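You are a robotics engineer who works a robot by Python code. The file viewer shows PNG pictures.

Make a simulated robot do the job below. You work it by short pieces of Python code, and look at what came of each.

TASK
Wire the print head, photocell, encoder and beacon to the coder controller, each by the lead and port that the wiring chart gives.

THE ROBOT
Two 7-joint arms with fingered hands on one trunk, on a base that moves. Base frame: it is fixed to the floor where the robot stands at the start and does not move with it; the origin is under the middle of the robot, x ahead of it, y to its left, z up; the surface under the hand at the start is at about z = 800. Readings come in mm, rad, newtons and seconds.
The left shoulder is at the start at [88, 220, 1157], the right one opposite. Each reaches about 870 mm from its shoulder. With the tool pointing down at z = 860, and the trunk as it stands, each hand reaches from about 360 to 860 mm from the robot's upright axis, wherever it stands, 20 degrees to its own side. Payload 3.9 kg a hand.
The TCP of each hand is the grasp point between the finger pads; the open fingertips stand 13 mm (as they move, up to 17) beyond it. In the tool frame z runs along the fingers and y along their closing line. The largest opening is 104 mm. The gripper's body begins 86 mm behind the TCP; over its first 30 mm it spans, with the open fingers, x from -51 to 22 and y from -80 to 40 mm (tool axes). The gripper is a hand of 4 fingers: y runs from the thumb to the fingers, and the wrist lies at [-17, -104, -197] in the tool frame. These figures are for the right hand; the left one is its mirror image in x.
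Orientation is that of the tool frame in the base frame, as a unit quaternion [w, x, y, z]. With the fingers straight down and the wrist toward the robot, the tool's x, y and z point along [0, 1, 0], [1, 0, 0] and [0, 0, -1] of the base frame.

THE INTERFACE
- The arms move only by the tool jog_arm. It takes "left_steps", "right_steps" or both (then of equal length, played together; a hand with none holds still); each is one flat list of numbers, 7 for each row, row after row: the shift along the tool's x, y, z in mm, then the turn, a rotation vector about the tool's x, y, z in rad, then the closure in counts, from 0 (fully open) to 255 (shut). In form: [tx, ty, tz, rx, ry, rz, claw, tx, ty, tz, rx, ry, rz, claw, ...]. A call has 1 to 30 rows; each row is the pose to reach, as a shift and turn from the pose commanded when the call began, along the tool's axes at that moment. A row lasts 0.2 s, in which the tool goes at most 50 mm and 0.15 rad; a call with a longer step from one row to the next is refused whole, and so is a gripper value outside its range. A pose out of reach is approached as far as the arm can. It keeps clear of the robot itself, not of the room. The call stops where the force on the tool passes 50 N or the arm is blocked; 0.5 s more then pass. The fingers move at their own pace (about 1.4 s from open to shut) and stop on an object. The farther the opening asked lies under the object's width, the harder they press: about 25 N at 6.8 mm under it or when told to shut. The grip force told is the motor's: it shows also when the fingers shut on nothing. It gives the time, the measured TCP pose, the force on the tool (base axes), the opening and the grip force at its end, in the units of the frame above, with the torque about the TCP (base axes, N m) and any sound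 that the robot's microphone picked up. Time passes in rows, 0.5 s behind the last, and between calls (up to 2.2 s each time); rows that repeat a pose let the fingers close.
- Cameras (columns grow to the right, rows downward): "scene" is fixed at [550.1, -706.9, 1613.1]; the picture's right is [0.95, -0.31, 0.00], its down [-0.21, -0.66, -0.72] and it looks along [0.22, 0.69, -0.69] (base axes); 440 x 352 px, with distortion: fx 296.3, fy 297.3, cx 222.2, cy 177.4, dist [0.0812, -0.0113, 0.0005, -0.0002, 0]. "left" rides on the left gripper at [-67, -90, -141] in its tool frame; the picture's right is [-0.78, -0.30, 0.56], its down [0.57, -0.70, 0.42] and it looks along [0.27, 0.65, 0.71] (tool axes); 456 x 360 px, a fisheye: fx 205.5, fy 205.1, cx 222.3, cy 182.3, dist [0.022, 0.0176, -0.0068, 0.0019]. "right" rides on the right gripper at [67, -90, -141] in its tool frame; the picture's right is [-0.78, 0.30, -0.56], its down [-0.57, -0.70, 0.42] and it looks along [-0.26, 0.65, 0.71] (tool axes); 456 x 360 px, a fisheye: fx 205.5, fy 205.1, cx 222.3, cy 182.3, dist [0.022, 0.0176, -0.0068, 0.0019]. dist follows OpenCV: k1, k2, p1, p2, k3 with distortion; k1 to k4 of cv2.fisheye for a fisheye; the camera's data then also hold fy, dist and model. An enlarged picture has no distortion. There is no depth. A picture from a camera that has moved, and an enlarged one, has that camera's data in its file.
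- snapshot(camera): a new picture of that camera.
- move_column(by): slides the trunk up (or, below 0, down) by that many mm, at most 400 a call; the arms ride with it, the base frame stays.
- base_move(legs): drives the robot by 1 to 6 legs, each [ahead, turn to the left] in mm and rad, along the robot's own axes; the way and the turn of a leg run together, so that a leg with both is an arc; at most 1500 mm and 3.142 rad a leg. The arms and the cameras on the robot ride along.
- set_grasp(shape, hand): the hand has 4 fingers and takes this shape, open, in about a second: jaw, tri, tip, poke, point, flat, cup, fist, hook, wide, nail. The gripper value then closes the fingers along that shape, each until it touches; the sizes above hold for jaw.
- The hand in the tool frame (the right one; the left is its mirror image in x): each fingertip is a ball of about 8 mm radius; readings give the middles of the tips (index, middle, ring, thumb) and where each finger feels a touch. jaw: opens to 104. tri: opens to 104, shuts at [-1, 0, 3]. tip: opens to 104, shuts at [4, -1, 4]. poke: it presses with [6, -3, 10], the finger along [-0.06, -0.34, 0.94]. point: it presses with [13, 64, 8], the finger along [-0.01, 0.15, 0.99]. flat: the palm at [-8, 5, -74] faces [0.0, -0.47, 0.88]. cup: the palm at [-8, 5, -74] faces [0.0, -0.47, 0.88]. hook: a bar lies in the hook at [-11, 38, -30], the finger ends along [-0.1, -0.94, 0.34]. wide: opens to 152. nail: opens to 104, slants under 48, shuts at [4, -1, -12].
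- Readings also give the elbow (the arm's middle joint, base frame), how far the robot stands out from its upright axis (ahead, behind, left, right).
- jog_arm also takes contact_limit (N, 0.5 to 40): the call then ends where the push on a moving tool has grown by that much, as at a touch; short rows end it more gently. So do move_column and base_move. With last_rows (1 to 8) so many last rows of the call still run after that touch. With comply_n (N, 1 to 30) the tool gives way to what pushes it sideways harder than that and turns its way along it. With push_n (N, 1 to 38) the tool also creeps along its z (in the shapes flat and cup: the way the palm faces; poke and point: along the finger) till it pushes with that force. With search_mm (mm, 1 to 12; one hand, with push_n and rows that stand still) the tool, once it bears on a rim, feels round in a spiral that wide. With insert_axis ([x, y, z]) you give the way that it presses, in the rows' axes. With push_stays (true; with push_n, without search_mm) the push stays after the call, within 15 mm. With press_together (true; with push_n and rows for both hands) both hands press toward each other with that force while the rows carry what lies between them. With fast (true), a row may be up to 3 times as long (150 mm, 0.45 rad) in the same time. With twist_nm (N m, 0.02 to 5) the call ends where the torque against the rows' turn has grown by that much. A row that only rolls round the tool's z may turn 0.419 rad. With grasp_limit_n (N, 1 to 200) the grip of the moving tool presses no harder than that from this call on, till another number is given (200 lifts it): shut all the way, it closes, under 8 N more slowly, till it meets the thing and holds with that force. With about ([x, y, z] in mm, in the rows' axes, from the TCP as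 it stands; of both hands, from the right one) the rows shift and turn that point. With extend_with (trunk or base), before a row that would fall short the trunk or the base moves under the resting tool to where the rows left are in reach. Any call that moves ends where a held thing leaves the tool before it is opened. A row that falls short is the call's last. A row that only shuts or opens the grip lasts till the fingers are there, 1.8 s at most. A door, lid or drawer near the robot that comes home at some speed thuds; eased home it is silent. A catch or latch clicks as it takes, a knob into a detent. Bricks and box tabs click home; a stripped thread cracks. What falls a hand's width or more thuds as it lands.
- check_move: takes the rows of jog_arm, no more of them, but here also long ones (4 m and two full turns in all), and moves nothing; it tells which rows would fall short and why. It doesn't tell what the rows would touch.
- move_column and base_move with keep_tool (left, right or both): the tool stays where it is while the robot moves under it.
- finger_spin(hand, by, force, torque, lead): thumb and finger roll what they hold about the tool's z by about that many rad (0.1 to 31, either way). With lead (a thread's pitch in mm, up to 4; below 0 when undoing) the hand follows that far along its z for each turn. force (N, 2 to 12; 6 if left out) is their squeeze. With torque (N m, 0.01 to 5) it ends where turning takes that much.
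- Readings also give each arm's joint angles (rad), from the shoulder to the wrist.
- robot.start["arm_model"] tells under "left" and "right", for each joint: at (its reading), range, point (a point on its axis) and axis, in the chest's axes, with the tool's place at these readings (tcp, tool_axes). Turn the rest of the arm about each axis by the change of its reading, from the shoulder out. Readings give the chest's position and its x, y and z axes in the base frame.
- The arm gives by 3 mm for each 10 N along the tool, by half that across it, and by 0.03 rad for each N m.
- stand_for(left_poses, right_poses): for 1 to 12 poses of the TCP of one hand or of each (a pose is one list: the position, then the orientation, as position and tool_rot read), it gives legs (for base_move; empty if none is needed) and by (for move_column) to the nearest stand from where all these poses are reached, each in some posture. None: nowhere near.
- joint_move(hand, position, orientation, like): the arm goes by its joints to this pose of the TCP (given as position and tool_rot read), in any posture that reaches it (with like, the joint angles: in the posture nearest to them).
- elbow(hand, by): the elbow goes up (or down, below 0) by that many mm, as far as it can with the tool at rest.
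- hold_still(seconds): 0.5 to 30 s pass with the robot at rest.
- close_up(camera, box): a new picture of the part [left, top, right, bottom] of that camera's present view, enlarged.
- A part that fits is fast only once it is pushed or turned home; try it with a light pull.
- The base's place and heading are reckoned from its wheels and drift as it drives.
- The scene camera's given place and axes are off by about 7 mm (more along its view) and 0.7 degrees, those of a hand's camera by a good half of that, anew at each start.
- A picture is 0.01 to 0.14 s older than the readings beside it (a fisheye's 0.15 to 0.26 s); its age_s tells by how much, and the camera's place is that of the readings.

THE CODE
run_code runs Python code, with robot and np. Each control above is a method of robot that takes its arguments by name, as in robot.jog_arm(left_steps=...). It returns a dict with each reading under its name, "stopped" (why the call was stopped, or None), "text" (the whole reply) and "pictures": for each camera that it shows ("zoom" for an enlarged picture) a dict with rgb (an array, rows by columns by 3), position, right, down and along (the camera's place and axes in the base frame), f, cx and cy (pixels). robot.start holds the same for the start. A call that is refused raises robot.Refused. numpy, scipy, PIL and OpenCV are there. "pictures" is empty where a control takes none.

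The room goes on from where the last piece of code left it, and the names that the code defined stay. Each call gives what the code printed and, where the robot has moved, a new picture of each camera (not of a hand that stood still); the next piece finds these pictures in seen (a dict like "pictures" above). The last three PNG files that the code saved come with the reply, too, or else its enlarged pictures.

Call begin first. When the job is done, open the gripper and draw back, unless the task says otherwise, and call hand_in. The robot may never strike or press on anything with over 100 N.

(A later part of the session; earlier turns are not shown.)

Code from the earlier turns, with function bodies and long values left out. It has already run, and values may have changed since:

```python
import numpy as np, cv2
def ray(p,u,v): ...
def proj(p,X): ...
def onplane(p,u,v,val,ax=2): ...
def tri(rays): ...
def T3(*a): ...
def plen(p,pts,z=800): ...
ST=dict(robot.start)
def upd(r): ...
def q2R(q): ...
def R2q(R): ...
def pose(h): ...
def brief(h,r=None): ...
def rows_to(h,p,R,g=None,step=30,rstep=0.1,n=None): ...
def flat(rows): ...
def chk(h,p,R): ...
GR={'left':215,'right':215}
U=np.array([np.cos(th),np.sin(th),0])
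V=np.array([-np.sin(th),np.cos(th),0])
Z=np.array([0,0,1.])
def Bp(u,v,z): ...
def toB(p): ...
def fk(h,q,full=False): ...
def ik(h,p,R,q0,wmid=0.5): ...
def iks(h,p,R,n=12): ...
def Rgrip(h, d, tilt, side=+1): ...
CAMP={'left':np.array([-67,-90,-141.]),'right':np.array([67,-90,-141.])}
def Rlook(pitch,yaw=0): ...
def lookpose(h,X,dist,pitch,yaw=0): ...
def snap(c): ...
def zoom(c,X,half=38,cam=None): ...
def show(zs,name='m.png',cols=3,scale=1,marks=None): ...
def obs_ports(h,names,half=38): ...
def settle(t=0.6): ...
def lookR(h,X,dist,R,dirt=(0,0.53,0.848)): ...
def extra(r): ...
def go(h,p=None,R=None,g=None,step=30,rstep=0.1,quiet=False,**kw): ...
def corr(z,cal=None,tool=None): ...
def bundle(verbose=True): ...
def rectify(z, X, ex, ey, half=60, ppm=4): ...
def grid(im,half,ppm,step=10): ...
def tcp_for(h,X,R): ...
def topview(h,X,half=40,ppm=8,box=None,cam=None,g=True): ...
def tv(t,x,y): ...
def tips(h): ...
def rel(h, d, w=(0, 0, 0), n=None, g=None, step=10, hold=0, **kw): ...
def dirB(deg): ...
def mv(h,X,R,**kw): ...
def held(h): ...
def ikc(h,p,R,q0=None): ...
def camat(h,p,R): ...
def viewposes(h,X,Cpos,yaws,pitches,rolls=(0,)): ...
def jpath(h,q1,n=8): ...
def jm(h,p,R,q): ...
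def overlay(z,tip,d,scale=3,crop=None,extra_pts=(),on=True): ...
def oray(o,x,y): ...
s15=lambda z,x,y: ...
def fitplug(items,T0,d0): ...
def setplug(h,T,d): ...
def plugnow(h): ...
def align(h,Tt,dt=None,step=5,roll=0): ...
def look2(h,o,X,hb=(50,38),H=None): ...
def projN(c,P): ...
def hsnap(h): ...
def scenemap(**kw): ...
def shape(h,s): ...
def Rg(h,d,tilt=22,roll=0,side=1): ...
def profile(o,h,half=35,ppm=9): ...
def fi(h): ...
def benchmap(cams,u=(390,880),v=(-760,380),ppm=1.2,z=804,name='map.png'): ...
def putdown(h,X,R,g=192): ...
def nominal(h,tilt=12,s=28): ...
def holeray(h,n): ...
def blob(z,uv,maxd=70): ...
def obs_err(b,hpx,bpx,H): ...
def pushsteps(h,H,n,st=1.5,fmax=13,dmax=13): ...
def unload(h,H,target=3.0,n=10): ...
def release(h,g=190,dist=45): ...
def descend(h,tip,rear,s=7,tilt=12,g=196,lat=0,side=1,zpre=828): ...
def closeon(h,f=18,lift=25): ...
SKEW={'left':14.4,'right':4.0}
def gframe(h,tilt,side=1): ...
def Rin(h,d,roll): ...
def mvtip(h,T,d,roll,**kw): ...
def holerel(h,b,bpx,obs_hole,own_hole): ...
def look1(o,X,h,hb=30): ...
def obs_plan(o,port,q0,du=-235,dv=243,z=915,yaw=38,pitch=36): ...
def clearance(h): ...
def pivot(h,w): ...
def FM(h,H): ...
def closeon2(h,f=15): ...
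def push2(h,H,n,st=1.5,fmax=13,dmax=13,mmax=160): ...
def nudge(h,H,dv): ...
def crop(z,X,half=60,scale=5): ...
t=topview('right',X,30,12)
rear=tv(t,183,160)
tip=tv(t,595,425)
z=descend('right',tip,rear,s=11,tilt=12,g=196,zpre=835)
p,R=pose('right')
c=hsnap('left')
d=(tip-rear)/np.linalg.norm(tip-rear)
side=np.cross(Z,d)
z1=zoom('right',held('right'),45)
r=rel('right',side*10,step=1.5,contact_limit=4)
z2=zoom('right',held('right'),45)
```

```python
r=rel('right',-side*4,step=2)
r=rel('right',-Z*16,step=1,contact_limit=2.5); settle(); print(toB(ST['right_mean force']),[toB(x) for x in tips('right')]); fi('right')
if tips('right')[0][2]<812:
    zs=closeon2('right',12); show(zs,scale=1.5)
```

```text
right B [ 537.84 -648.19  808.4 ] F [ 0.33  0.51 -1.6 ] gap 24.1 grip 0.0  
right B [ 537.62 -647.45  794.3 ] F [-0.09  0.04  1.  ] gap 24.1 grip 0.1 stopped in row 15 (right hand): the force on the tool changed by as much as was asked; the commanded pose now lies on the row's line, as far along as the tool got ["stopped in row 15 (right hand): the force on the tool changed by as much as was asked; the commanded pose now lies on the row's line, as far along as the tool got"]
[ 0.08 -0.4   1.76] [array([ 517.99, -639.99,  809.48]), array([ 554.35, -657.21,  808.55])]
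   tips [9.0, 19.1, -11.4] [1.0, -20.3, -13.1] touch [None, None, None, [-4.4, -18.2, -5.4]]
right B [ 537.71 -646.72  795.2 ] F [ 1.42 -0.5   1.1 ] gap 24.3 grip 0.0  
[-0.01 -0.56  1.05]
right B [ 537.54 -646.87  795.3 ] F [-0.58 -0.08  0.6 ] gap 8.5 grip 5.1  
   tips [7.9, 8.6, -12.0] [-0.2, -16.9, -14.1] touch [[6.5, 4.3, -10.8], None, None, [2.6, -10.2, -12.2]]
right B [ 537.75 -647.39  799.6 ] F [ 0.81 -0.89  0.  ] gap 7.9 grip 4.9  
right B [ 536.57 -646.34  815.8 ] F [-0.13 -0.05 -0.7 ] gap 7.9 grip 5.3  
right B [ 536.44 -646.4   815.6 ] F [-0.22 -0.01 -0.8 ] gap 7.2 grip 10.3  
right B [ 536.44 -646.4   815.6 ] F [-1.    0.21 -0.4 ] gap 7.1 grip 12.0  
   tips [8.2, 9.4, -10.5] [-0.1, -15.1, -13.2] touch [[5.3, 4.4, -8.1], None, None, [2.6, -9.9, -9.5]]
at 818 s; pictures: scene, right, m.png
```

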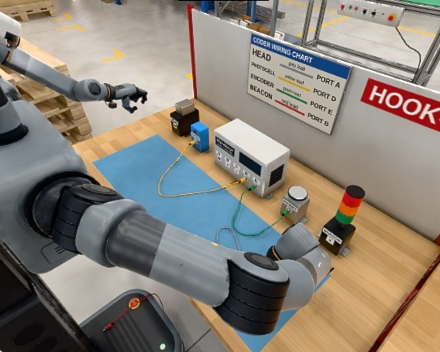

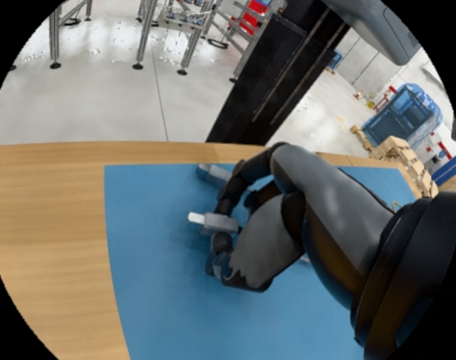

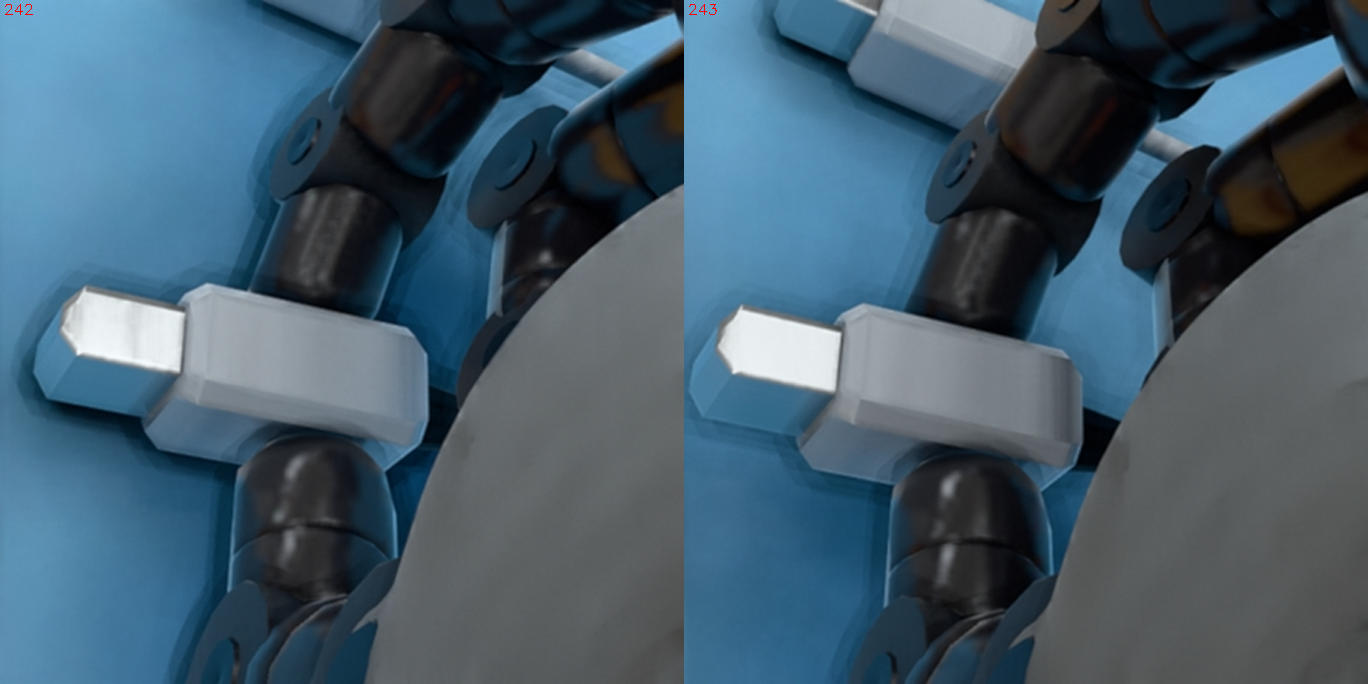

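```python
r=rel('right',Z*40,step=10)
for X,yaw in [((590,-380,809),-60),((590,-350,809),-70),((570,-330,809),-75),((570,-300,809),-60)]:
    R=Rg('right',dirB(yaw),12,0); print(X,yaw,'R',ikc('right',tcp_for('right',Bp(*X),R),R))
    R=Rg('left',dirB(yaw),12,0); print('      L',ikc('left',tcp_for('left',Bp(*X),R),R,[0.8,0.2,-1.3,1.4,0.3,-1.5,1.8]))
scenemap()
```

```text
right B [ 537.   -647.62  853.8 ] F [-0.34  0.47  0.  ] gap 7.1 grip 12.1  
(590, -380, 809) -60 R q [ 1.38  0.57 -1.91  1.37 -1.28  1.55  0.62] err 0.0 margin 0.45 elbow [ 561. -539. 1184.]
      L q [ 0.41  0.05 -1.36  1.62 -0.3  -1.76  2.03] err 0.0 margin 0.25 elbow [375. -59. 949.]
(590, -350, 809) -70 R q [ 1.36  0.51 -1.88  1.27 -1.19  1.55  0.73] err 0.0 margin 0.46 elbow [ 562. -525. 1173.]
      L q [ 0.36  0.21 -1.34  1.79 -0.31 -1.64  1.87] err 0.0 margin 0.37 elbow [366. -10. 946.]
(570, -330, 809) -75 R q [ 1.34  0.49 -1.85  1.3  -1.16  1.52  0.85] err 0.0 margin 0.49 elbow [ 561. -522. 1166.]
      L q [ 0.23  0.28 -1.3   1.89 -0.4  -1.56  1.73] err 0.0 margin 0.45 elbow [329.  13. 937.]
(570, -300, 809) -60 R q [ 1.41  0.34 -1.91  1.25 -1.19  1.56  0.71] err 0.0 margin 0.45 elbow [ 566. -475. 1173.]
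      L q [ 0.28  0.3  -1.34  1.9  -0.36 -1.75  1.99] err 0.0 margin 0.26 elbow [344.  17. 942.]
at 819 s; pictures: scene, right, map.png
```

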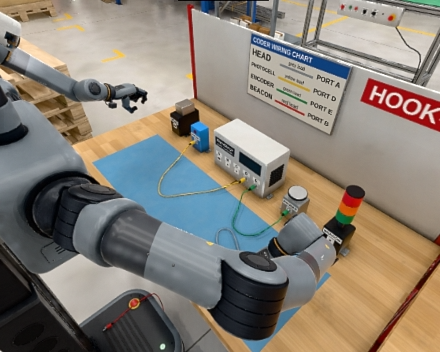

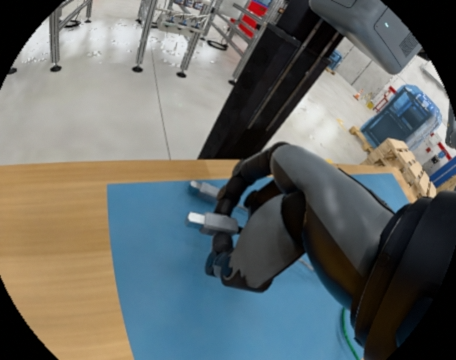

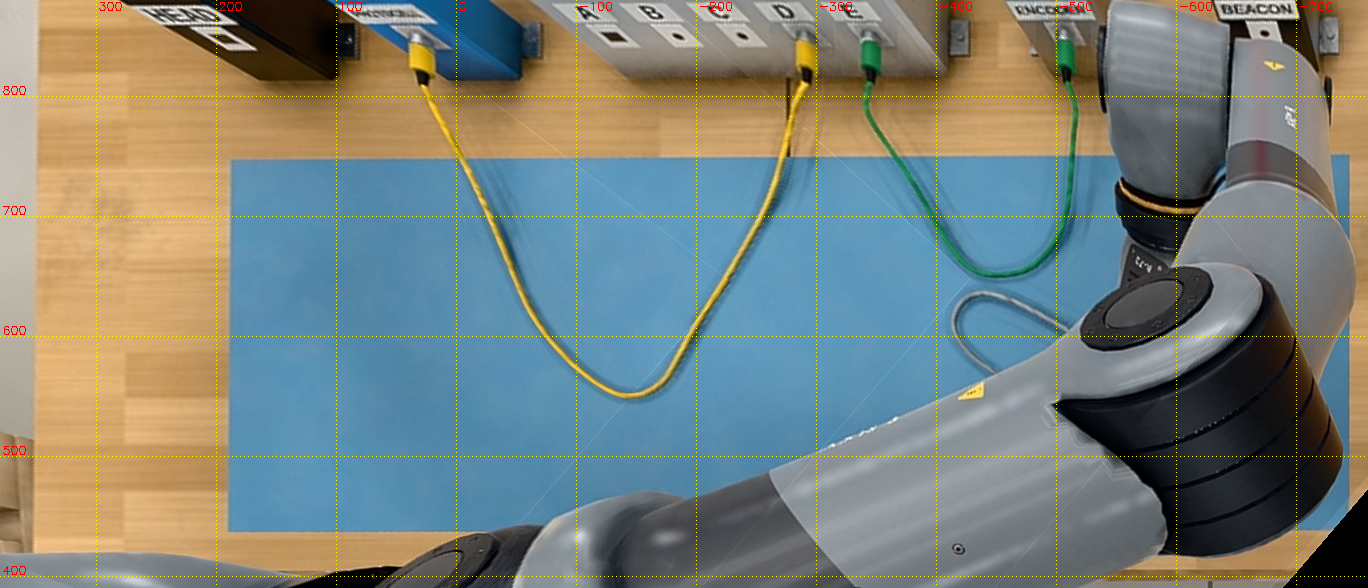

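```python
SKEW['right']=14
r=mv('right',Bp(580,-540,870),Rg('right',dirB(-108),12,0),step=12,rstep=0.05); settle()
c=hsnap('right'); benchmap([c],u=(390,760),v=(-760,-100),ppm=1.5)
```

```text
right B [ 580.32 -537.91  857.3 ] err 0.7 0.014 F [ 0.2 -0.3  0. ] gap 7.1 grip 12.4 q [ 1.04  1.29 -1.51  1.56 -1.11  1.52  1.  ] elb [ 444. -718. 1200.]
at 822 s; pictures: scene, right, map.png
```

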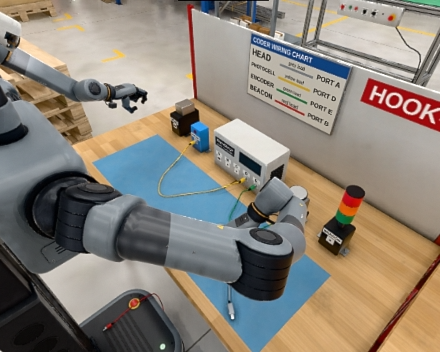

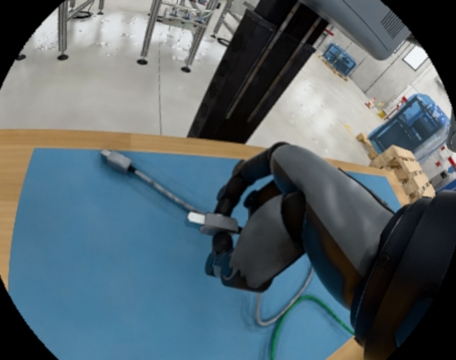

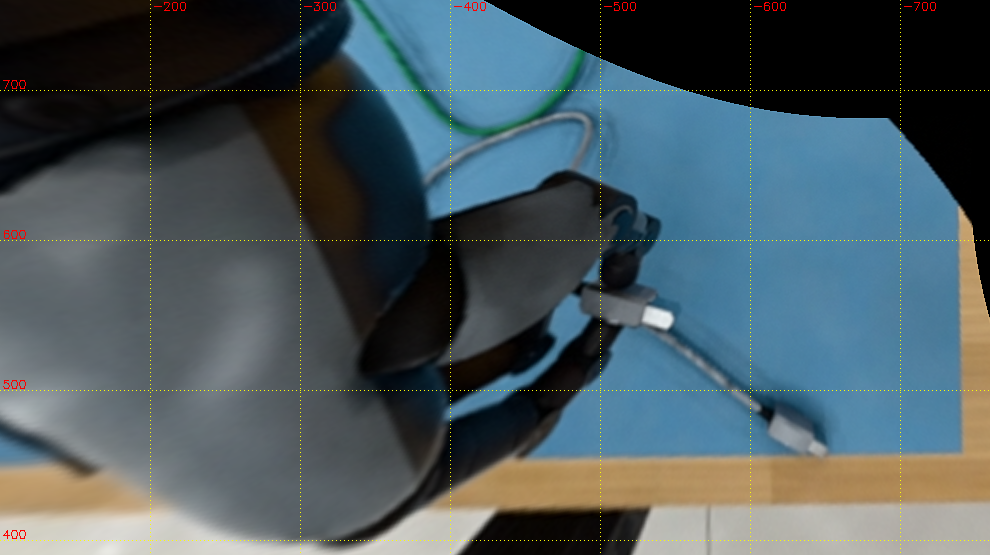

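```python
r=mv('right',Bp(585,-400,900),Rg('right',dirB(-92),12,0),step=12,rstep=0.05)
r=mv('right',Bp(570,-290,880),Rg('right',dirB(-80),12,0),step=12,rstep=0.05); settle()
r=go('left',Bp(660,60,980),Rlook(20,-50),step=25,rstep=0.08)
c=hsnap('left'); benchmap([c],u=(390,860),v=(-760,100),ppm=1.3)
```

```text
right B [ 582.89 -399.42  886.3 ] err 2.0 0.002 F [-0.45 -0.03  0.5 ] gap 7.1 grip 12.4 q [ 1.2   0.94 -1.51  1.57 -1.17  1.6   1.16] elb [ 517. -644. 1190.]  
right B [ 570.97 -287.37  866.8 ] err 2.2 0.001 F [ 0.14  0.59 -0.4 ] gap 7.1 grip 12.1 q [ 1.26  0.56 -1.54  1.38 -1.21  1.62  1.18] elb [ 556. -540. 1160.]  
left B [687.89 159.07 979.5 ] err 102.9 0.792 F [-0.63  0.05  0.6 ] gap 24.2 grip 0.0 q [ 1.74  2.14 -2.27  1.99 -1.41  0.01  3.  ] elb [ 218.  232. 1280.]  ['left hand out of reach, approached as far as the arm can: row 5 (row 5: joint 3 at its end (1 is at the shoulder); short by 10.0 mm and 0.122 rad)']
at 831 s; pictures: scene, right, left, map.png
```

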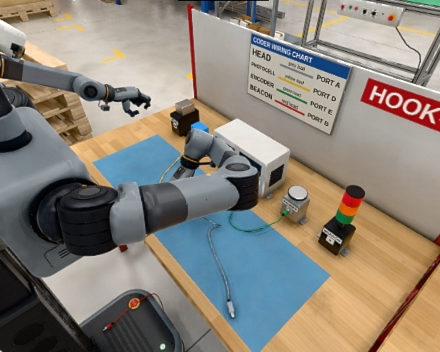

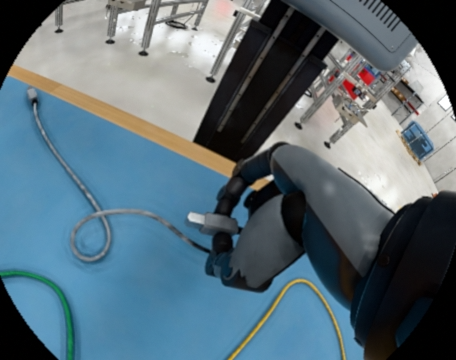

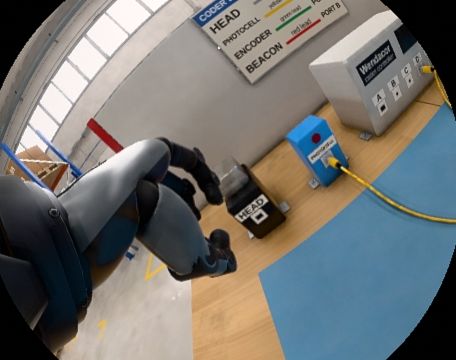

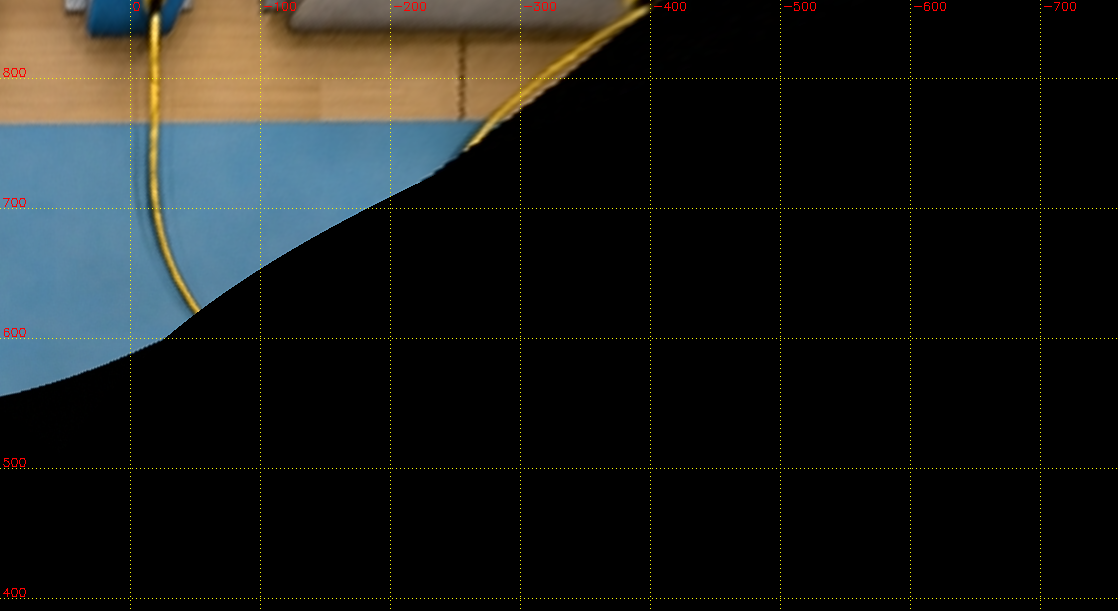

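```python
R=Rg('right',dirB(-75),12,0)
r=putdown('right',Bp(565,-290,809),R,g=190); settle()
t=topview('right',Bp(565,-295,809),50,7); show([t])
R=Rlook(20,-40); p=Bp(660,20,980); q,e,m=ik('left',p,R,np.array([0.4,0.8,-1.0,1.9,-0.3,-1.0,1.4])); print(q,e,m); jpath('left',q)
```

```text
right B [ 561.1 -288.8  811.2] err 2.9 0.005 F [ 0.24 -0.21 -0.1 ] gap 7.1 grip 11.8 q [ 1.26  0.5  -1.65  1.33 -1.22  1.57  1.08] elb [ 555. -524. 1135.]  
right B [ 562.04 -288.65  801.7 ] F [-0.37  0.16  0.1 ] gap 7.1 grip 12.0  
right B [ 561.84 -287.59  799.2 ] F [0.16 0.37 1.8 ] gap 7.0 grip 11.9 stopped in row 7 (right hand): the force on the tool changed by as much as was asked; the commanded pose now lies on the row's line, as far along as the tool got ["stopped in row 7 (right hand): the force on the tool changed by as much as was asked; the commanded pose now lies on the row's line, as far along as the tool got"]
right B [ 561.49 -287.65  799.6 ] F [-0.95  0.08  2.  ] gap 26.8 grip 0.0  
right B [ 561.71 -289.16  849.5 ] F [ 0.24 -0.21 -0.1 ] gap 25.9 grip 0.1  
[-0.47  1.43  0.27  2.35  1.58 -0.53 -0.25] 0.007963971692604146 0.16592276647587
  tcp [689. 160. 980.] cam [ 546.  101. 1071.] wrist [ 518.  186. 1120.] elb [ 219.  235. 1279.]
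  tcp [ 727.  118. 1023.] cam [ 570.   72. 1099.] wrist [ 550.  156. 1153.] elb [ 247.  236. 1294.]
  tcp [ 755.   72. 1044.] cam [ 592.   39. 1111.] wrist [ 577.  122. 1168.] elb [ 277.  238. 1291.]
  tcp [ 770.   37. 1044.] cam [ 604.   13. 1112.] wrist [ 595.   96. 1170.] elb [ 297.  242. 1271.]
  tcp [ 767.   18. 1029.] cam [ 605.    2. 1105.] wrist [ 602.   85. 1163.] elb [ 303.  247. 1241.]
  tcp [ 746.   12. 1005.] cam [ 590.    7. 1095.] wrist [ 597.   92. 1151.] elb [ 290.  251. 1209.]
  tcp [708.  14. 985.] cam [ 560.   26. 1086.] wrist [ 578.  112. 1137.] elb [ 258.  252. 1182.]
  tcp [660.  20. 980.] cam [ 515.   54. 1082.] wrist [ 544.  139. 1129.] elb [ 211.  249. 1169.]
at 839 s; pictures: scene, right, m.png
```

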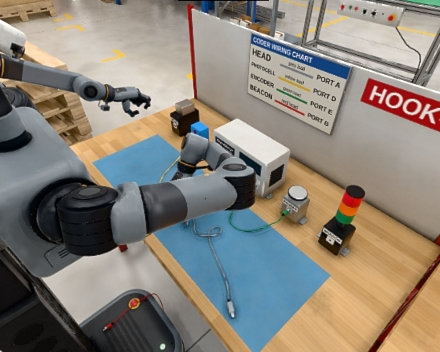

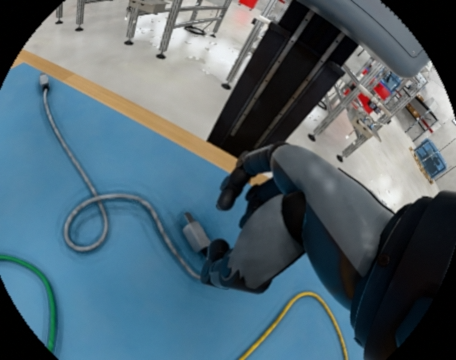

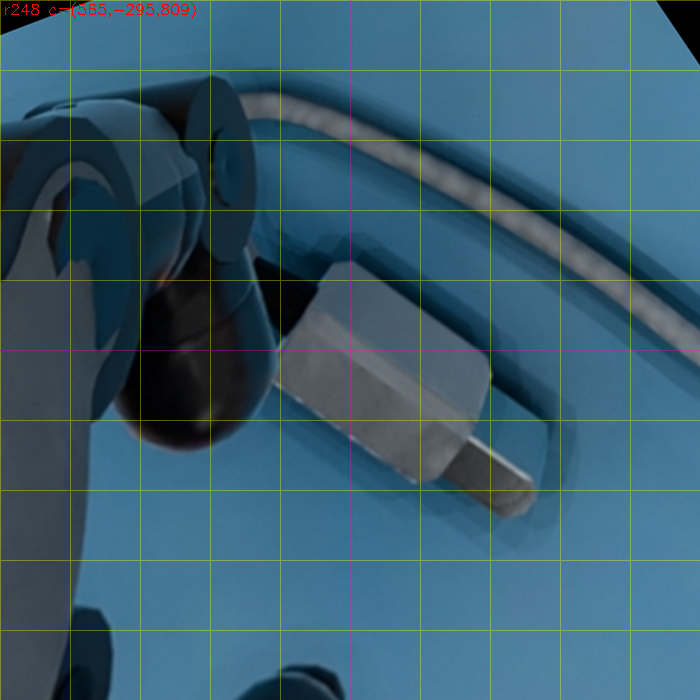

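```python
R=Rlook(20,-45); p=Bp(640,-60,960)
out=iks('left',p,R,24)
```

```text
[-0.1   1.71 -0.39  2.18 -0.75  0.2   2.05] margin 0.33 elbow [ 266.95  251.42 1223.52]
   [ 0.02  1.8  -0.59  2.29 -0.21  0.08  1.52] margin 0.23 elbow [ 273.37  247.92 1248.77]
   [-0.24  0.93  0.02  2.47  1.15 -0.91 -0.19] margin 0.04 elbow [ 216.01  193.68 1026.29]
   [-0.04 -0.04  0.19  2.45  0.77 -1.69 -0.63] margin 0.06 elbow [269.69 -43.91 908.26]
   [-0.62  2.28  0.27  2.14 -2.36 -0.22 -2.12] margin 0.29 elbow [ 330.86  189.21 1358.16]
   [-0.16  0.37  0.1   2.46  0.98 -1.38 -0.42] margin 0.05 elbow [232.43  70.   929.2 ]
   [-0.19  1.49 -0.16  2.12 -1.21  0.41  2.41] margin 0.39 elbow [ 250.43  250.95 1165.88]
   [ 0.02  1.83 -0.59  2.37  0.24  0.01  1.08] margin 0.14 elbow [ 273.17  246.63 1255.7 ]
   [-0.54  2.2   0.2   2.43  2.23  0.13 -0.49] margin 0.08 elbow [ 313.71  201.98 1347.78]
at 839 s; pictures: none, as the robot has not moved
```

```python
X=Bp(560,-302,809); z1=zoom('right',X,38)
R=Rg('right',dirB(-120),12,0); p=Bp(490,-400,1010)-R@CAMP['right']; print(toB(p),proj(camat('right',p,R),X),ikc('right',p,R))
R=Rg('right',dirB(-150),12,0); p=Bp(490,-400,1010)-R@CAMP['right']; print(toB(p),proj(camat('right',p,R),X),ikc('right',p,R))
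R=Rg('right',dirB(-170),12,0); p=Bp(490,-400,1000)-R@CAMP['right']; print(toB(p),proj(camat('right',p,R),X),ikc('right',p,R))
R=Rg('right',dirB(-180),12,0); p=Bp(500,-430,1000)-R@CAMP['right']; print(toB(p),proj(camat('right',p,R),X),ikc('right',p,R))
```

```text
[ 452.43 -311.68  857.5 ] [252.95 327.03] q [ 1.05  0.99 -1.5   1.98 -1.24  1.14  1.85] err 0.0 margin 0.53 elbow [ 495. -664. 1143.]
[ 501.63 -304.72  857.5 ] [246.93 270.87] q [ 1.06  1.13 -1.53  1.98 -1.18  0.85  2.12] err 0.0 margin 0.53 elbow [ 475. -691. 1164.]
[ 533.51 -314.45  847.5 ] [233.23 235.39] q [ 1.06  1.22 -1.58  2.   -1.19  0.63  2.33] err 0.0 margin 0.52 elbow [ 458. -708. 1178.]
[ 557.71 -353.3   847.5 ] [214.89 195.47] q [ 1.01  1.35 -1.57  2.   -1.13  0.57  2.32] err 0.0 margin 0.51 elbow [ 429. -729. 1191.]
at 839 s; pictures: 1154_zoom.png
```

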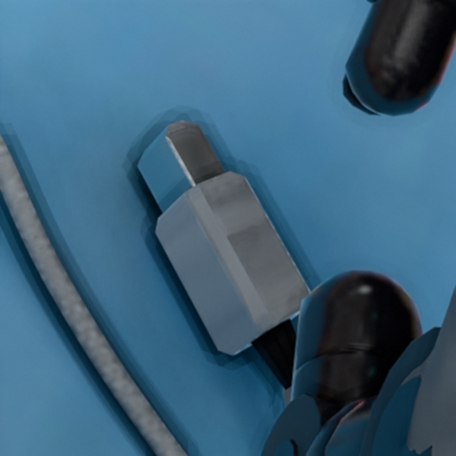

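```python
r=rel('right',Z*25,step=12)
R=Rg('right',dirB(-190),12,0); p=Bp(490,-440,1010)-R@CAMP['right']; print(toB(p),proj(camat('right',p,R),X),ikc('right',p,R))
r=go('right',p,R,step=20,rstep=0.1); settle(); z2=zoom('right',X,30); show([z1,z2],scale=1.6)
```

```text
right B [ 562.65 -289.24  872.9 ] F [-0.24 -0.55 -1.  ] gap 25.9 grip 0.0  
[ 560.15 -374.49  857.5 ] [202.29 182.38] q [ 1.01  1.47 -1.58  2.08 -1.16  0.48  2.46] err 0.0 margin 0.44 elbow [ 404. -743. 1211.]
right B [ 559.97 -372.41  858.8 ] err 2.5 0.007 F [ 0.09 -0.04  0.8 ] gap 25.9 grip 0.1 q [ 0.98  1.46 -1.54  2.08 -1.2   0.49  2.49] elb [ 403. -744. 1204.]
at 845 s; pictures: scene, right, m.png
```

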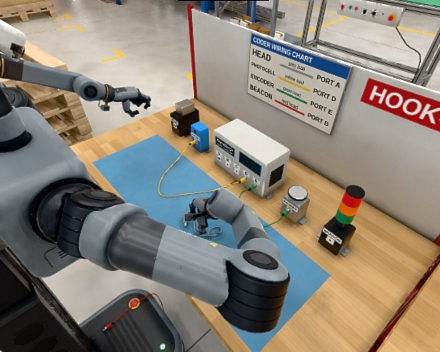

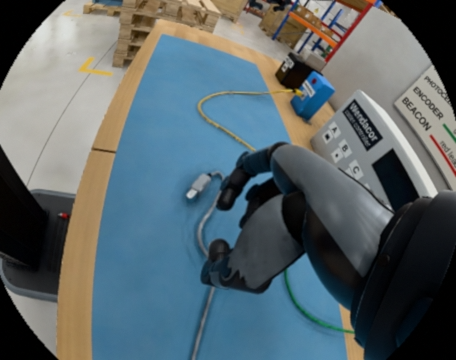

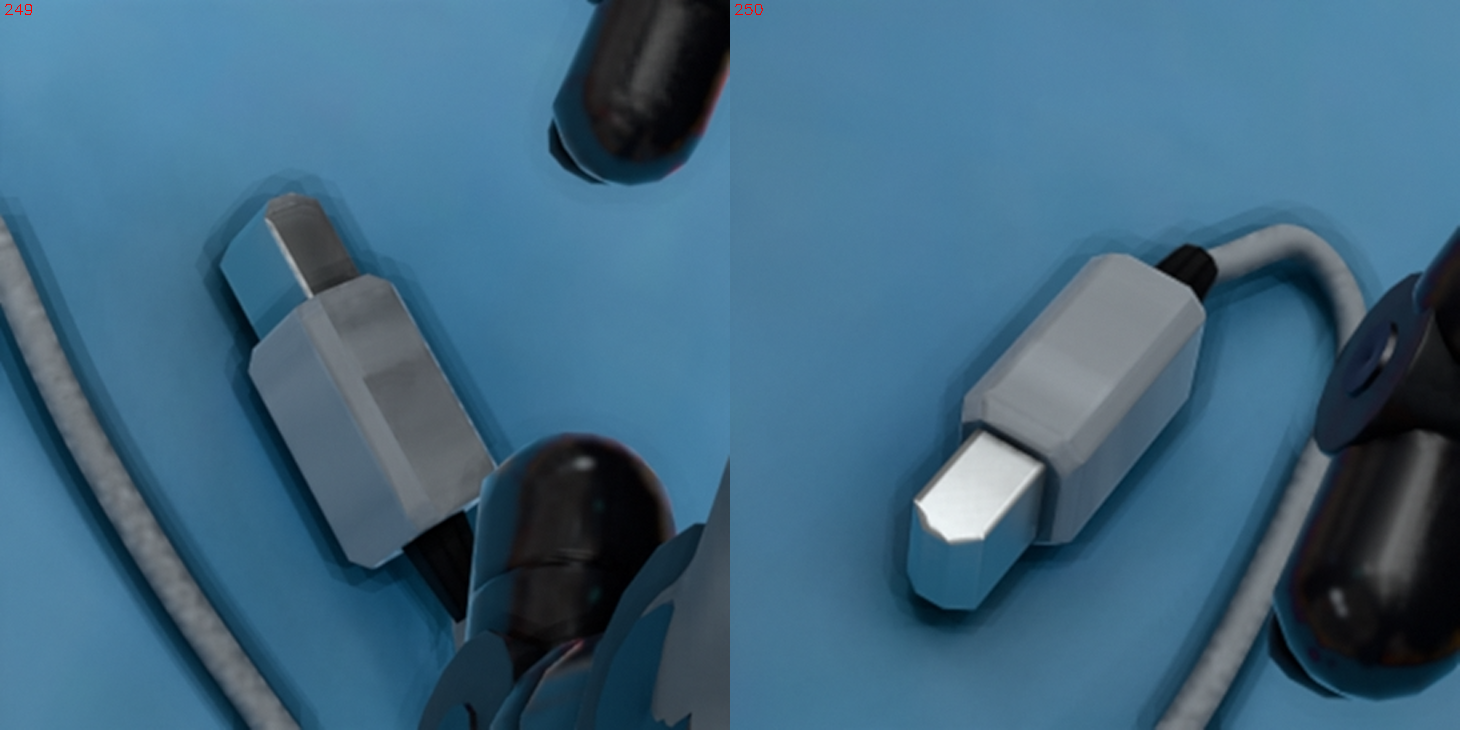

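```python
def sray(z,x,y,s=1.6): return ray(corr(z),(x+.5)/s-.5,(y+.5)/s-.5)
prs={'fr':((265,216),(985,539)),'rr':((313,297),(1044,462)),'fl':((318,200),(916,502)),'rl':((359,275),(984,428)),'frb':((221,262),(976,608))}
P={}
for k,(a,b) in prs.items():
    o=tri([sray(z1,*a),sray(z2,b[0]-730,b[1])]); print(k,o); P[k]=toB(o[0] if isinstance(o,tuple) else o)
print(P, P['fr']-P['fl'],P['fr']-P['frb'],P['fr']-P['rr'],P['rr']-P['rl'])
```

```text
fr (array([630.78, -78.78, 814.21]), [0.37, 0.37])
rr (array([632.75, -67.86, 814.39]), [0.51, 0.51])
fl (array([623.25, -77.06, 811.97]), [0.27, 0.27])
rl (array([626.  , -66.72, 813.24]), [0.53, 0.53])
frb (array([633.52, -79.47, 803.34]), [0.42, 0.42])
{'fr': array([ 548.74, -320.9 ,  814.21]), 'rr': array([ 554.85, -311.64,  814.39]), 'fl': array([ 542.5 , -316.35,  811.97]), 'rl': array([ 549.1 , -307.93,  813.24]), 'frb': array([ 550.98, -322.61,  803.34])} [ 6.24 -4.55  2.24] [-2.24  1.71 10.87] [-6.11 -9.27 -0.18] [ 5.75 -3.71  1.16]
at 845 s; pictures: none, as the robot has not moved
```

```python
r=rel('right',Z*25,step=12); r=shape('right','poke'); print(ST['right_fingertips'])
f0=np.array(ST['right_fingertips'][0]); R=pose('right')[1]
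Cb=Bp(556.2,-294.4,825.5)
p=Cb+Z*25-R@f0; print(toB(p),ikc('right',p,R))
r=go('right',p,R,step=15); settle(); print([toB(pose('right')[0]+pose('right')[1]@np.array(f)) for f in ST['right_fingertips']])
z=zoom('right',Cb,38); show([corr(z)],scale=1.6,marks=[Cb,Cb-Z*8,tips('right')[0],Bp(561.3,-298,809.5)])
```

```text
right B [ 560.25 -372.53  883.6 ] F [ 0.32  0.74 -0.2 ] gap 25.9 grip 0.1  
[[6.2, -5.4, 0.8], [-10.5, -4.0, -43.4], [-29.6, -7.2, -47.9], [17.5, 2.6, -34.0]]
[ 564.1  -292.03  849.99] q [ 1.57  1.11 -2.16  2.03 -0.95  0.15  2.56] err 0.0 margin 0.40 elbow [ 501. -662. 1260.]
right B [ 561.81 -293.23  849.2 ] err 2.7 0.000 F [-0.17  0.62 -0.2 ] gap 0.1 grip 0.1 q [ 1.15  1.2  -1.62  2.01 -1.47  0.46  2.92] elb [ 470. -698. 1188.]  
[array([ 553.23, -297.47,  851.13]), array([ 579.26, -305.  ,  891.84]), array([ 596.21, -315.96,  896.56]), array([ 553.48, -289.43,  886.4 ])]
at 850 s; pictures: scene, right, m.png
```

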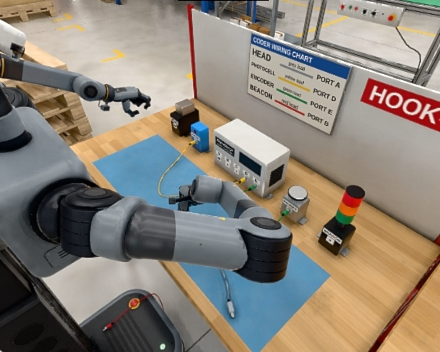

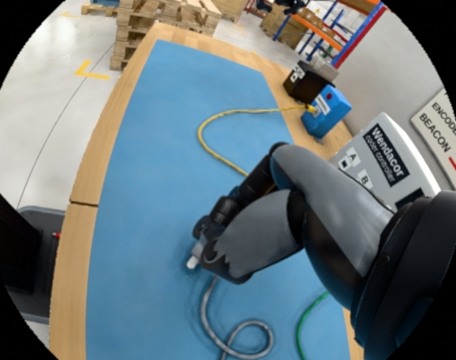

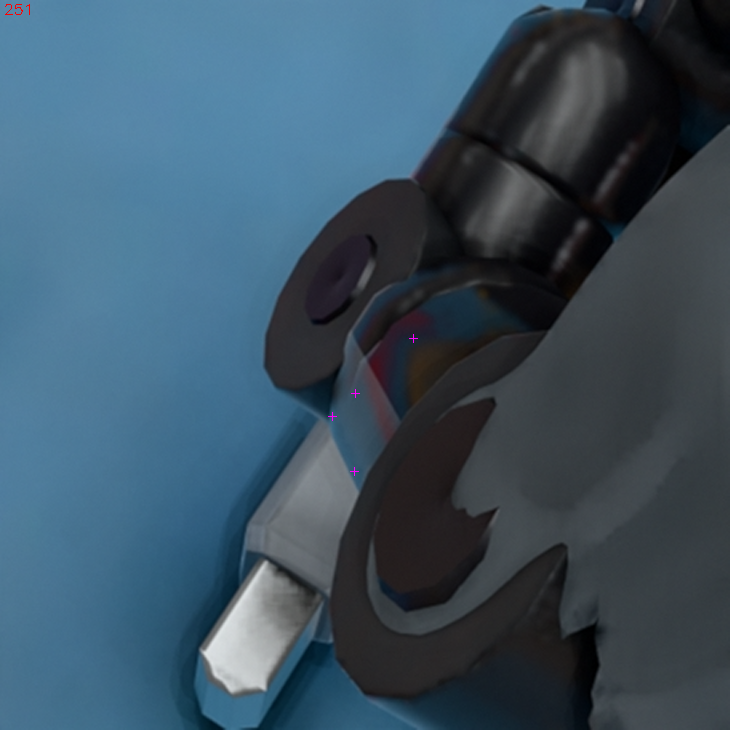

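```python
e=Cb+Z*6-tips('right')[0]; r=rel('right',e,step=6,contact_limit=3); settle()
e=Cb-tips('right')[0]; e[2]=0; print(toB(e)); r=rel('right',e,n=1,hold=1)
r=rel('right',-Z*10,step=0.7,contact_limit=1.5); settle(); print(toB(tips('right')[0]),toB(ST['right_mean force']),ST.get('right_touch'))
z=zoom('right',Cb-Z*15,38); show([z],scale=1.6)
```

```text
right B [ 565.91 -289.77  830.  ] F [-0.58 -0.08  1.1 ] gap 0.1 grip 0.0  
[-0.93  0.07  0.  ]
right B [ 565.88 -290.08  830.2 ] F [-0.33  0.25  0.1 ] gap 0.1 grip 0.1  
right B [ 566.32 -289.07  825.  ] F [ 0.68 -0.18  1.2 ] gap 0.1 grip 0.1 stopped in row 9 (right hand): the force on the tool changed by as much as was asked; the commanded pose now lies on the row's line, as far along as the tool got ["stopped in row 9 (right hand): the force on the tool changed by as much as was asked; the commanded pose now lies on the row's line, as far along as the tool got"]
[ 558.88 -290.99  825.43] [-0.08 -0.15  1.52] [[2.8, -1.4, 9.2], None, None, None]
at 856 s; pictures: scene, right, m.png
```

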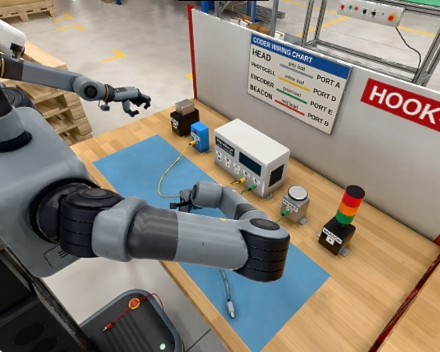

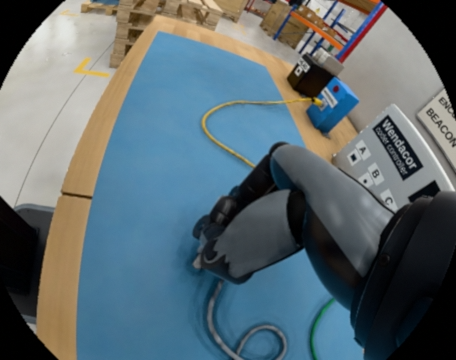

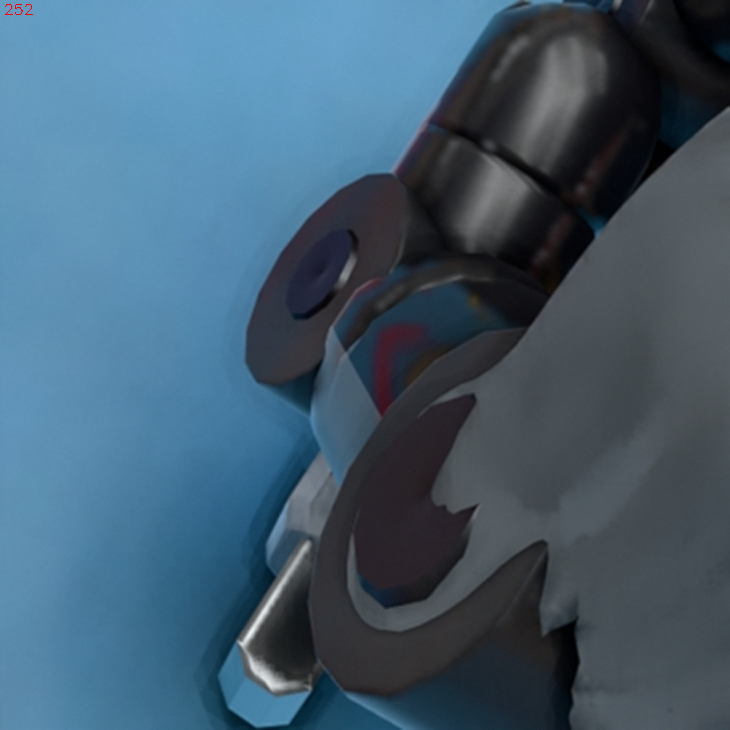

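```python
lead=-0.84*U+0.54*V; zs=[]
def stepF(h,dv):
    p0,R0=pose(h); dd=R0.T@dv
    r=upd(robot.jog_arm(**{h+'_steps':flat([list(dd*k)+[0,0,0,GR[h]] for k in(0.5,1,1,1,1)])})); return r
for i in range(4):
    F=toB(ST['right_mean force'])[2]; dz=np.clip((F-1.8)*0.4,-1,1)
    r=stepF('right',lead*3+Z*dz); print(toB(tips('right')[0]),toB(r['right_mean force']),r.get('right_touch'))
    zs.append(zoom('right',tips('right')[0]-Z*15-V*10,38))
show(zs,cols=4,scale=0.9)
```

```text
[ 556.3  -283.9   822.95] [ 0.   -0.33  0.16] None
[ 555.12 -283.61  822.45] [-0.11  0.06  0.2 ] None
[ 550.53 -281.1   821.95] [-0.44 -0.11  0.11] None
[ 548.96 -279.45  821.75] [-0.06  0.02  0.18] None
at 861 s; pictures: scene, right, m.png
```

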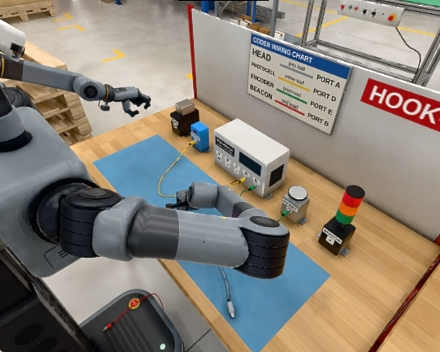

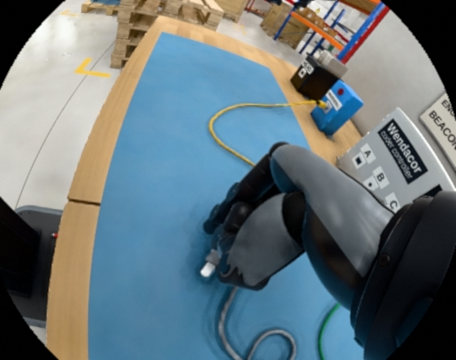

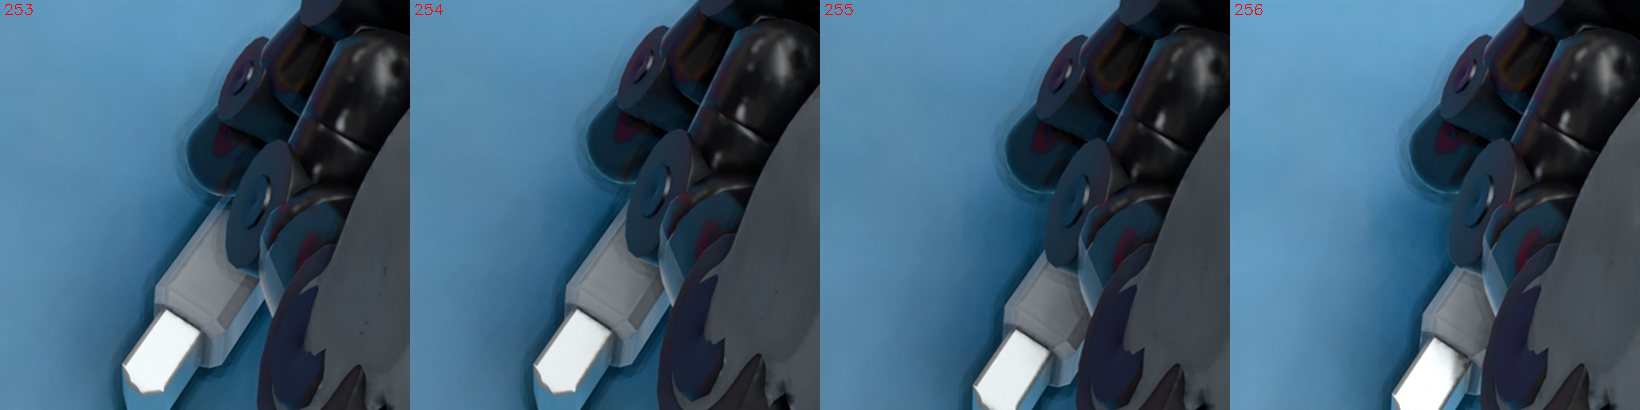

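```python
r=rel('right',Z*90,step=15)
r=shape('right','nail')
R=Rg('right',dirB(-130),12,0); r=go('right',Bp(600,-620,990),R,g=190,step=25,rstep=0.1)
SKEW['left']=3
R=Rg('left',dirB(-118),12,0); p=tcp_for('left',Bp(585,-270,930),R); out=iks('left',p,R,20)
R2=Rg('left',dirB(-122),12,0); p2=tcp_for('left',Bp(563,-295,809),R2); print(); out2=iks('left',p2,R2,20)
```

```text
right B [ 555.35 -281.65  913.9 ] F [-0.62 -0.17  0.4 ] gap 0.1 grip 0.1  
right B [ 600.46 -618.35  990.6 ] err 1.8 0.007 F [ 0.08 -0.58 -0.2 ] gap 26.4 grip 0.2 q [ 1.16  1.62 -1.44  1.55 -0.88  1.71  1.14] elb [ 377. -749. 1259.]  
   [ 1.88  0.97 -2.31  2.42  0.14 -0.69  2.26] margin 0.09 elbow [ 504.56   97.81 1323.31]
   [ 1.31  1.08 -1.44  2.26 -2.31  0.89 -1.79] margin 0.25 elbow [ 488.34  152.37 1215.03]
   [ 0.24  0.56 -0.87  2.42  0.26 -1.42  0.82] margin 0.09 elbow [341.3   94.59 953.9 ]
   [ 0.87  1.01 -1.03  2.26 -2.34  1.07 -2.07] margin 0.26 elbow [ 454.5  167.  1121.5]
   [ 0.76  0.99 -1.28  2.47  0.39 -1.14  1.34] margin 0.05 elbow [ 434.17  169.23 1089.97]

   [-0.27  0.08 -0.42  2.08 -2.86  1.17  3.  ] margin 0.00 elbow [197.98 -29.88 912.21]
   [ 1.51  0.72 -2.27  2.14 -0.13 -0.76  2.34] margin 0.29 elbow [ 542.91   65.   1210.28]
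   [ 0.91  0.86 -1.39  2.09 -2.65  0.86 -1.9 ] margin 0.21 elbow [ 473.7   133.67 1094.56]
   [ 0.08  0.53 -1.02  2.17  0.07 -1.08  0.75] margin 0.34 elbow [291.44  86.33 937.97]
   [-0.22  0.16 -0.81  2.14 -0.02 -1.17  0.29] margin 0.38 elbow [205.11 -15.02 911.82]
at 867 s; pictures: scene, right
```

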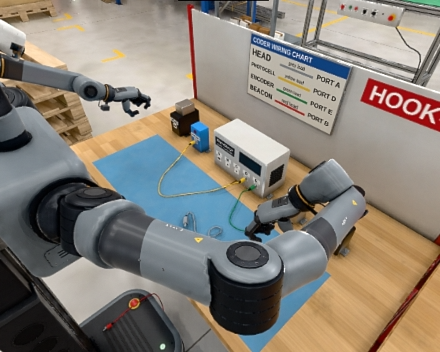

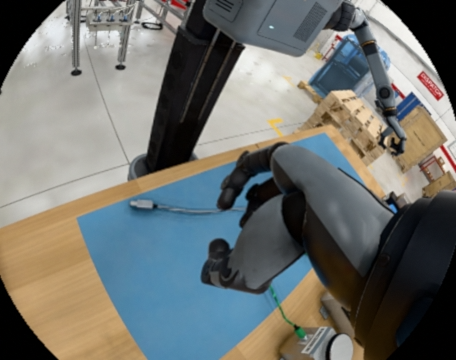

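```python
R=Rg('left',dirB(-90),12,0); p=tcp_for('left',Bp(640,-120,960),R)
q,e,m=ik('left',p,R,np.array([1.3,1.1,-1.44,2.0,-2.2,1.1,-1.7])); print(q,e,m); jpath('left',q,10)
```

```text
[ 0.95  1.49 -1.04  2.33 -2.23  1.   -1.75] 0.0018348392846146498 0.18616397005733987
  tcp [689. 159. 980.] cam [ 546.  100. 1071.] wrist [ 517.  185. 1119.] elb [ 218.  234. 1278.]
  tcp [689. 143. 970.] cam [ 526.  107. 1039.] wrist [ 531.  158. 1127.] elb [ 238.  236. 1287.]
  tcp [696. 123. 969.] cam [ 527.  134. 1030.] wrist [ 541.  128. 1130.] elb [ 259.  237. 1291.]
  tcp [707.  92. 974.] cam [ 554.  152. 1046.] wrist [ 549.   97. 1131.] elb [ 281.  237. 1292.]
  tcp [715.  46. 979.] cam [ 597.  140. 1077.] wrist [ 552.   66. 1130.] elb [ 302.  236. 1289.]
  tcp [712.  -7. 978.] cam [ 636.   90. 1110.] wrist [ 553.   35. 1129.] elb [ 321.  236. 1282.]
  tcp [696. -56. 971.] cam [ 651.   13. 1131.] wrist [ 550.    5. 1127.] elb [ 339.  234. 1271.]
  tcp [674. -94. 960.] cam [ 635.  -67. 1134.] wrist [ 544.  -22. 1127.] elb [ 355.  233. 1257.]
  tcp [ 653. -114.  950.] cam [ 596. -129. 1121.] wrist [ 537.  -47. 1129.] elb [ 369.  231. 1241.]
  tcp [ 641. -118.  947.] cam [ 550. -160. 1096.] wrist [ 529.  -68. 1133.] elb [ 379.  228. 1222.]
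at 867 s; pictures: none, as the robot has not moved
```

```python
r=jm('left',p,R,q)
R=Rg('left',dirB(-118),12,0); r=mv('left',Bp(590,-265,880),R,g=196,step=20,rstep=0.08); settle()
t=topview('left',Bp(560,-300,809),45,8); show([t])
```

```text
left B [ 641.57 -119.07  947.9 ] q [ 0.93  1.48 -1.04  2.32 -2.25  0.99 -1.75]  
left B [ 591.48 -265.15  866.  ] err 1.3 0.005 F [-0.11  1.02 -0.2 ] gap 24.2 grip 0.0 q [ 0.93  1.01 -1.23  2.18 -2.47  0.93 -1.97] elb [ 463.  165. 1131.]
at 876 s; pictures: scene, left, m.png
```

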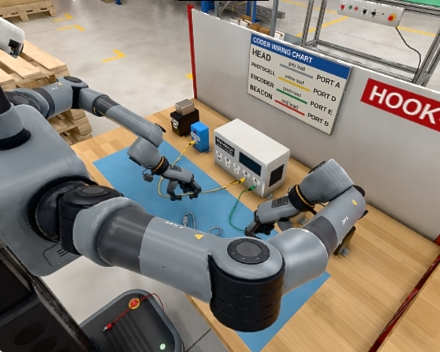

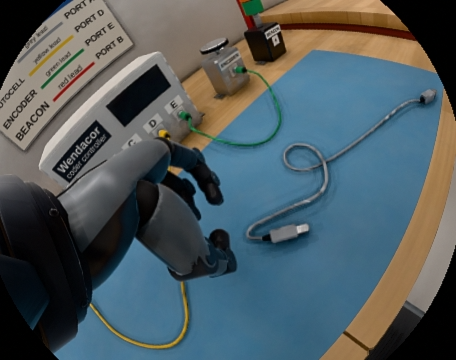

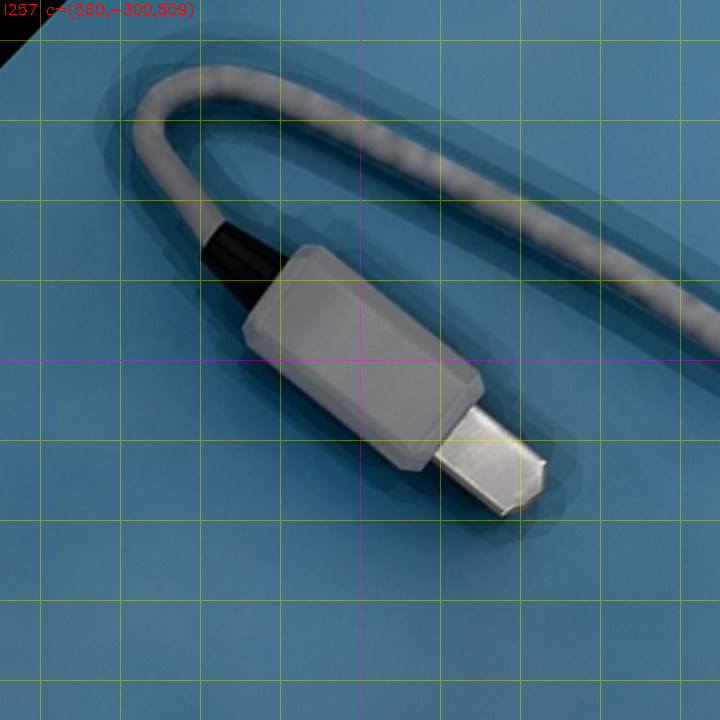

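```python
rear=tv(t,268,283); tip=tv(t,535,497)
r=shape('left','tip'); SKEW['left']=8
r=rel('left',[0,0,0],n=1,g=196,hold=2); print(ST['left_fingertips'])
d=(tip-rear)/np.linalg.norm(tip-rear); G=rear+13*d; G[2]=840
R=Rg('left',d,6,0); r=mv('left',G,R,step=12,rstep=0.07); settle(); print([toB(x) for x in tips('left')])
mid=lambda h: 0.5*(tips(h)[0]+tips(h)[1])
e=G-mid('left'); e[2]=822-mid('left')[2]; r=rel('left',e,step=4,contact_limit=3)
r=rel('left',Z*(811-mid('left')[2]),step=1,contact_limit=2); settle(); print([toB(x) for x in tips('left')],toB(ST['left_mean force']),ST.get('left_touch'))
show([zoom('left',mid('left'),45)],scale=1.6)
```

```text
left B [ 591.37 -264.89  866.  ] F [ 0.6  -0.37 -0.3 ] gap 25.0 grip 0.0  
[[-8.1, 19.5, 3.7], [10.9, -3.7, -46.5], [30.1, -6.9, -53.5], [0.8, -21.3, 2.5]]
left B [ 565.6  -294.31  841.8 ] err 1.8 0.001 F [-0.26 -0.11 -0.4 ] gap 25.3 grip 0.2 q [ 0.94  0.86 -1.3   2.17 -2.58  1.04 -2.  ] elb [ 483.  132. 1107.]  
[array([ 578.27, -311.03,  839.69]), array([ 547.68, -282.58,  838.89])]
left B [ 563.39 -297.17  824.4 ] F [-0.26  0.66  0.2 ] gap 25.3 grip 0.2  
left B [ 563.82 -296.16  814.2 ] F [-0.21  0.53  0.6 ] gap 25.3 grip 0.0  
[array([ 576.25, -313.43,  811.95]), array([ 545.67, -284.98,  811.22])] [ 0.21 -0.14  0.08] [[-6.3, 3.7, -10.0], None, None, [1.4, -8.9, -10.4]]
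at 886 s; pictures: scene, left, m.png
```

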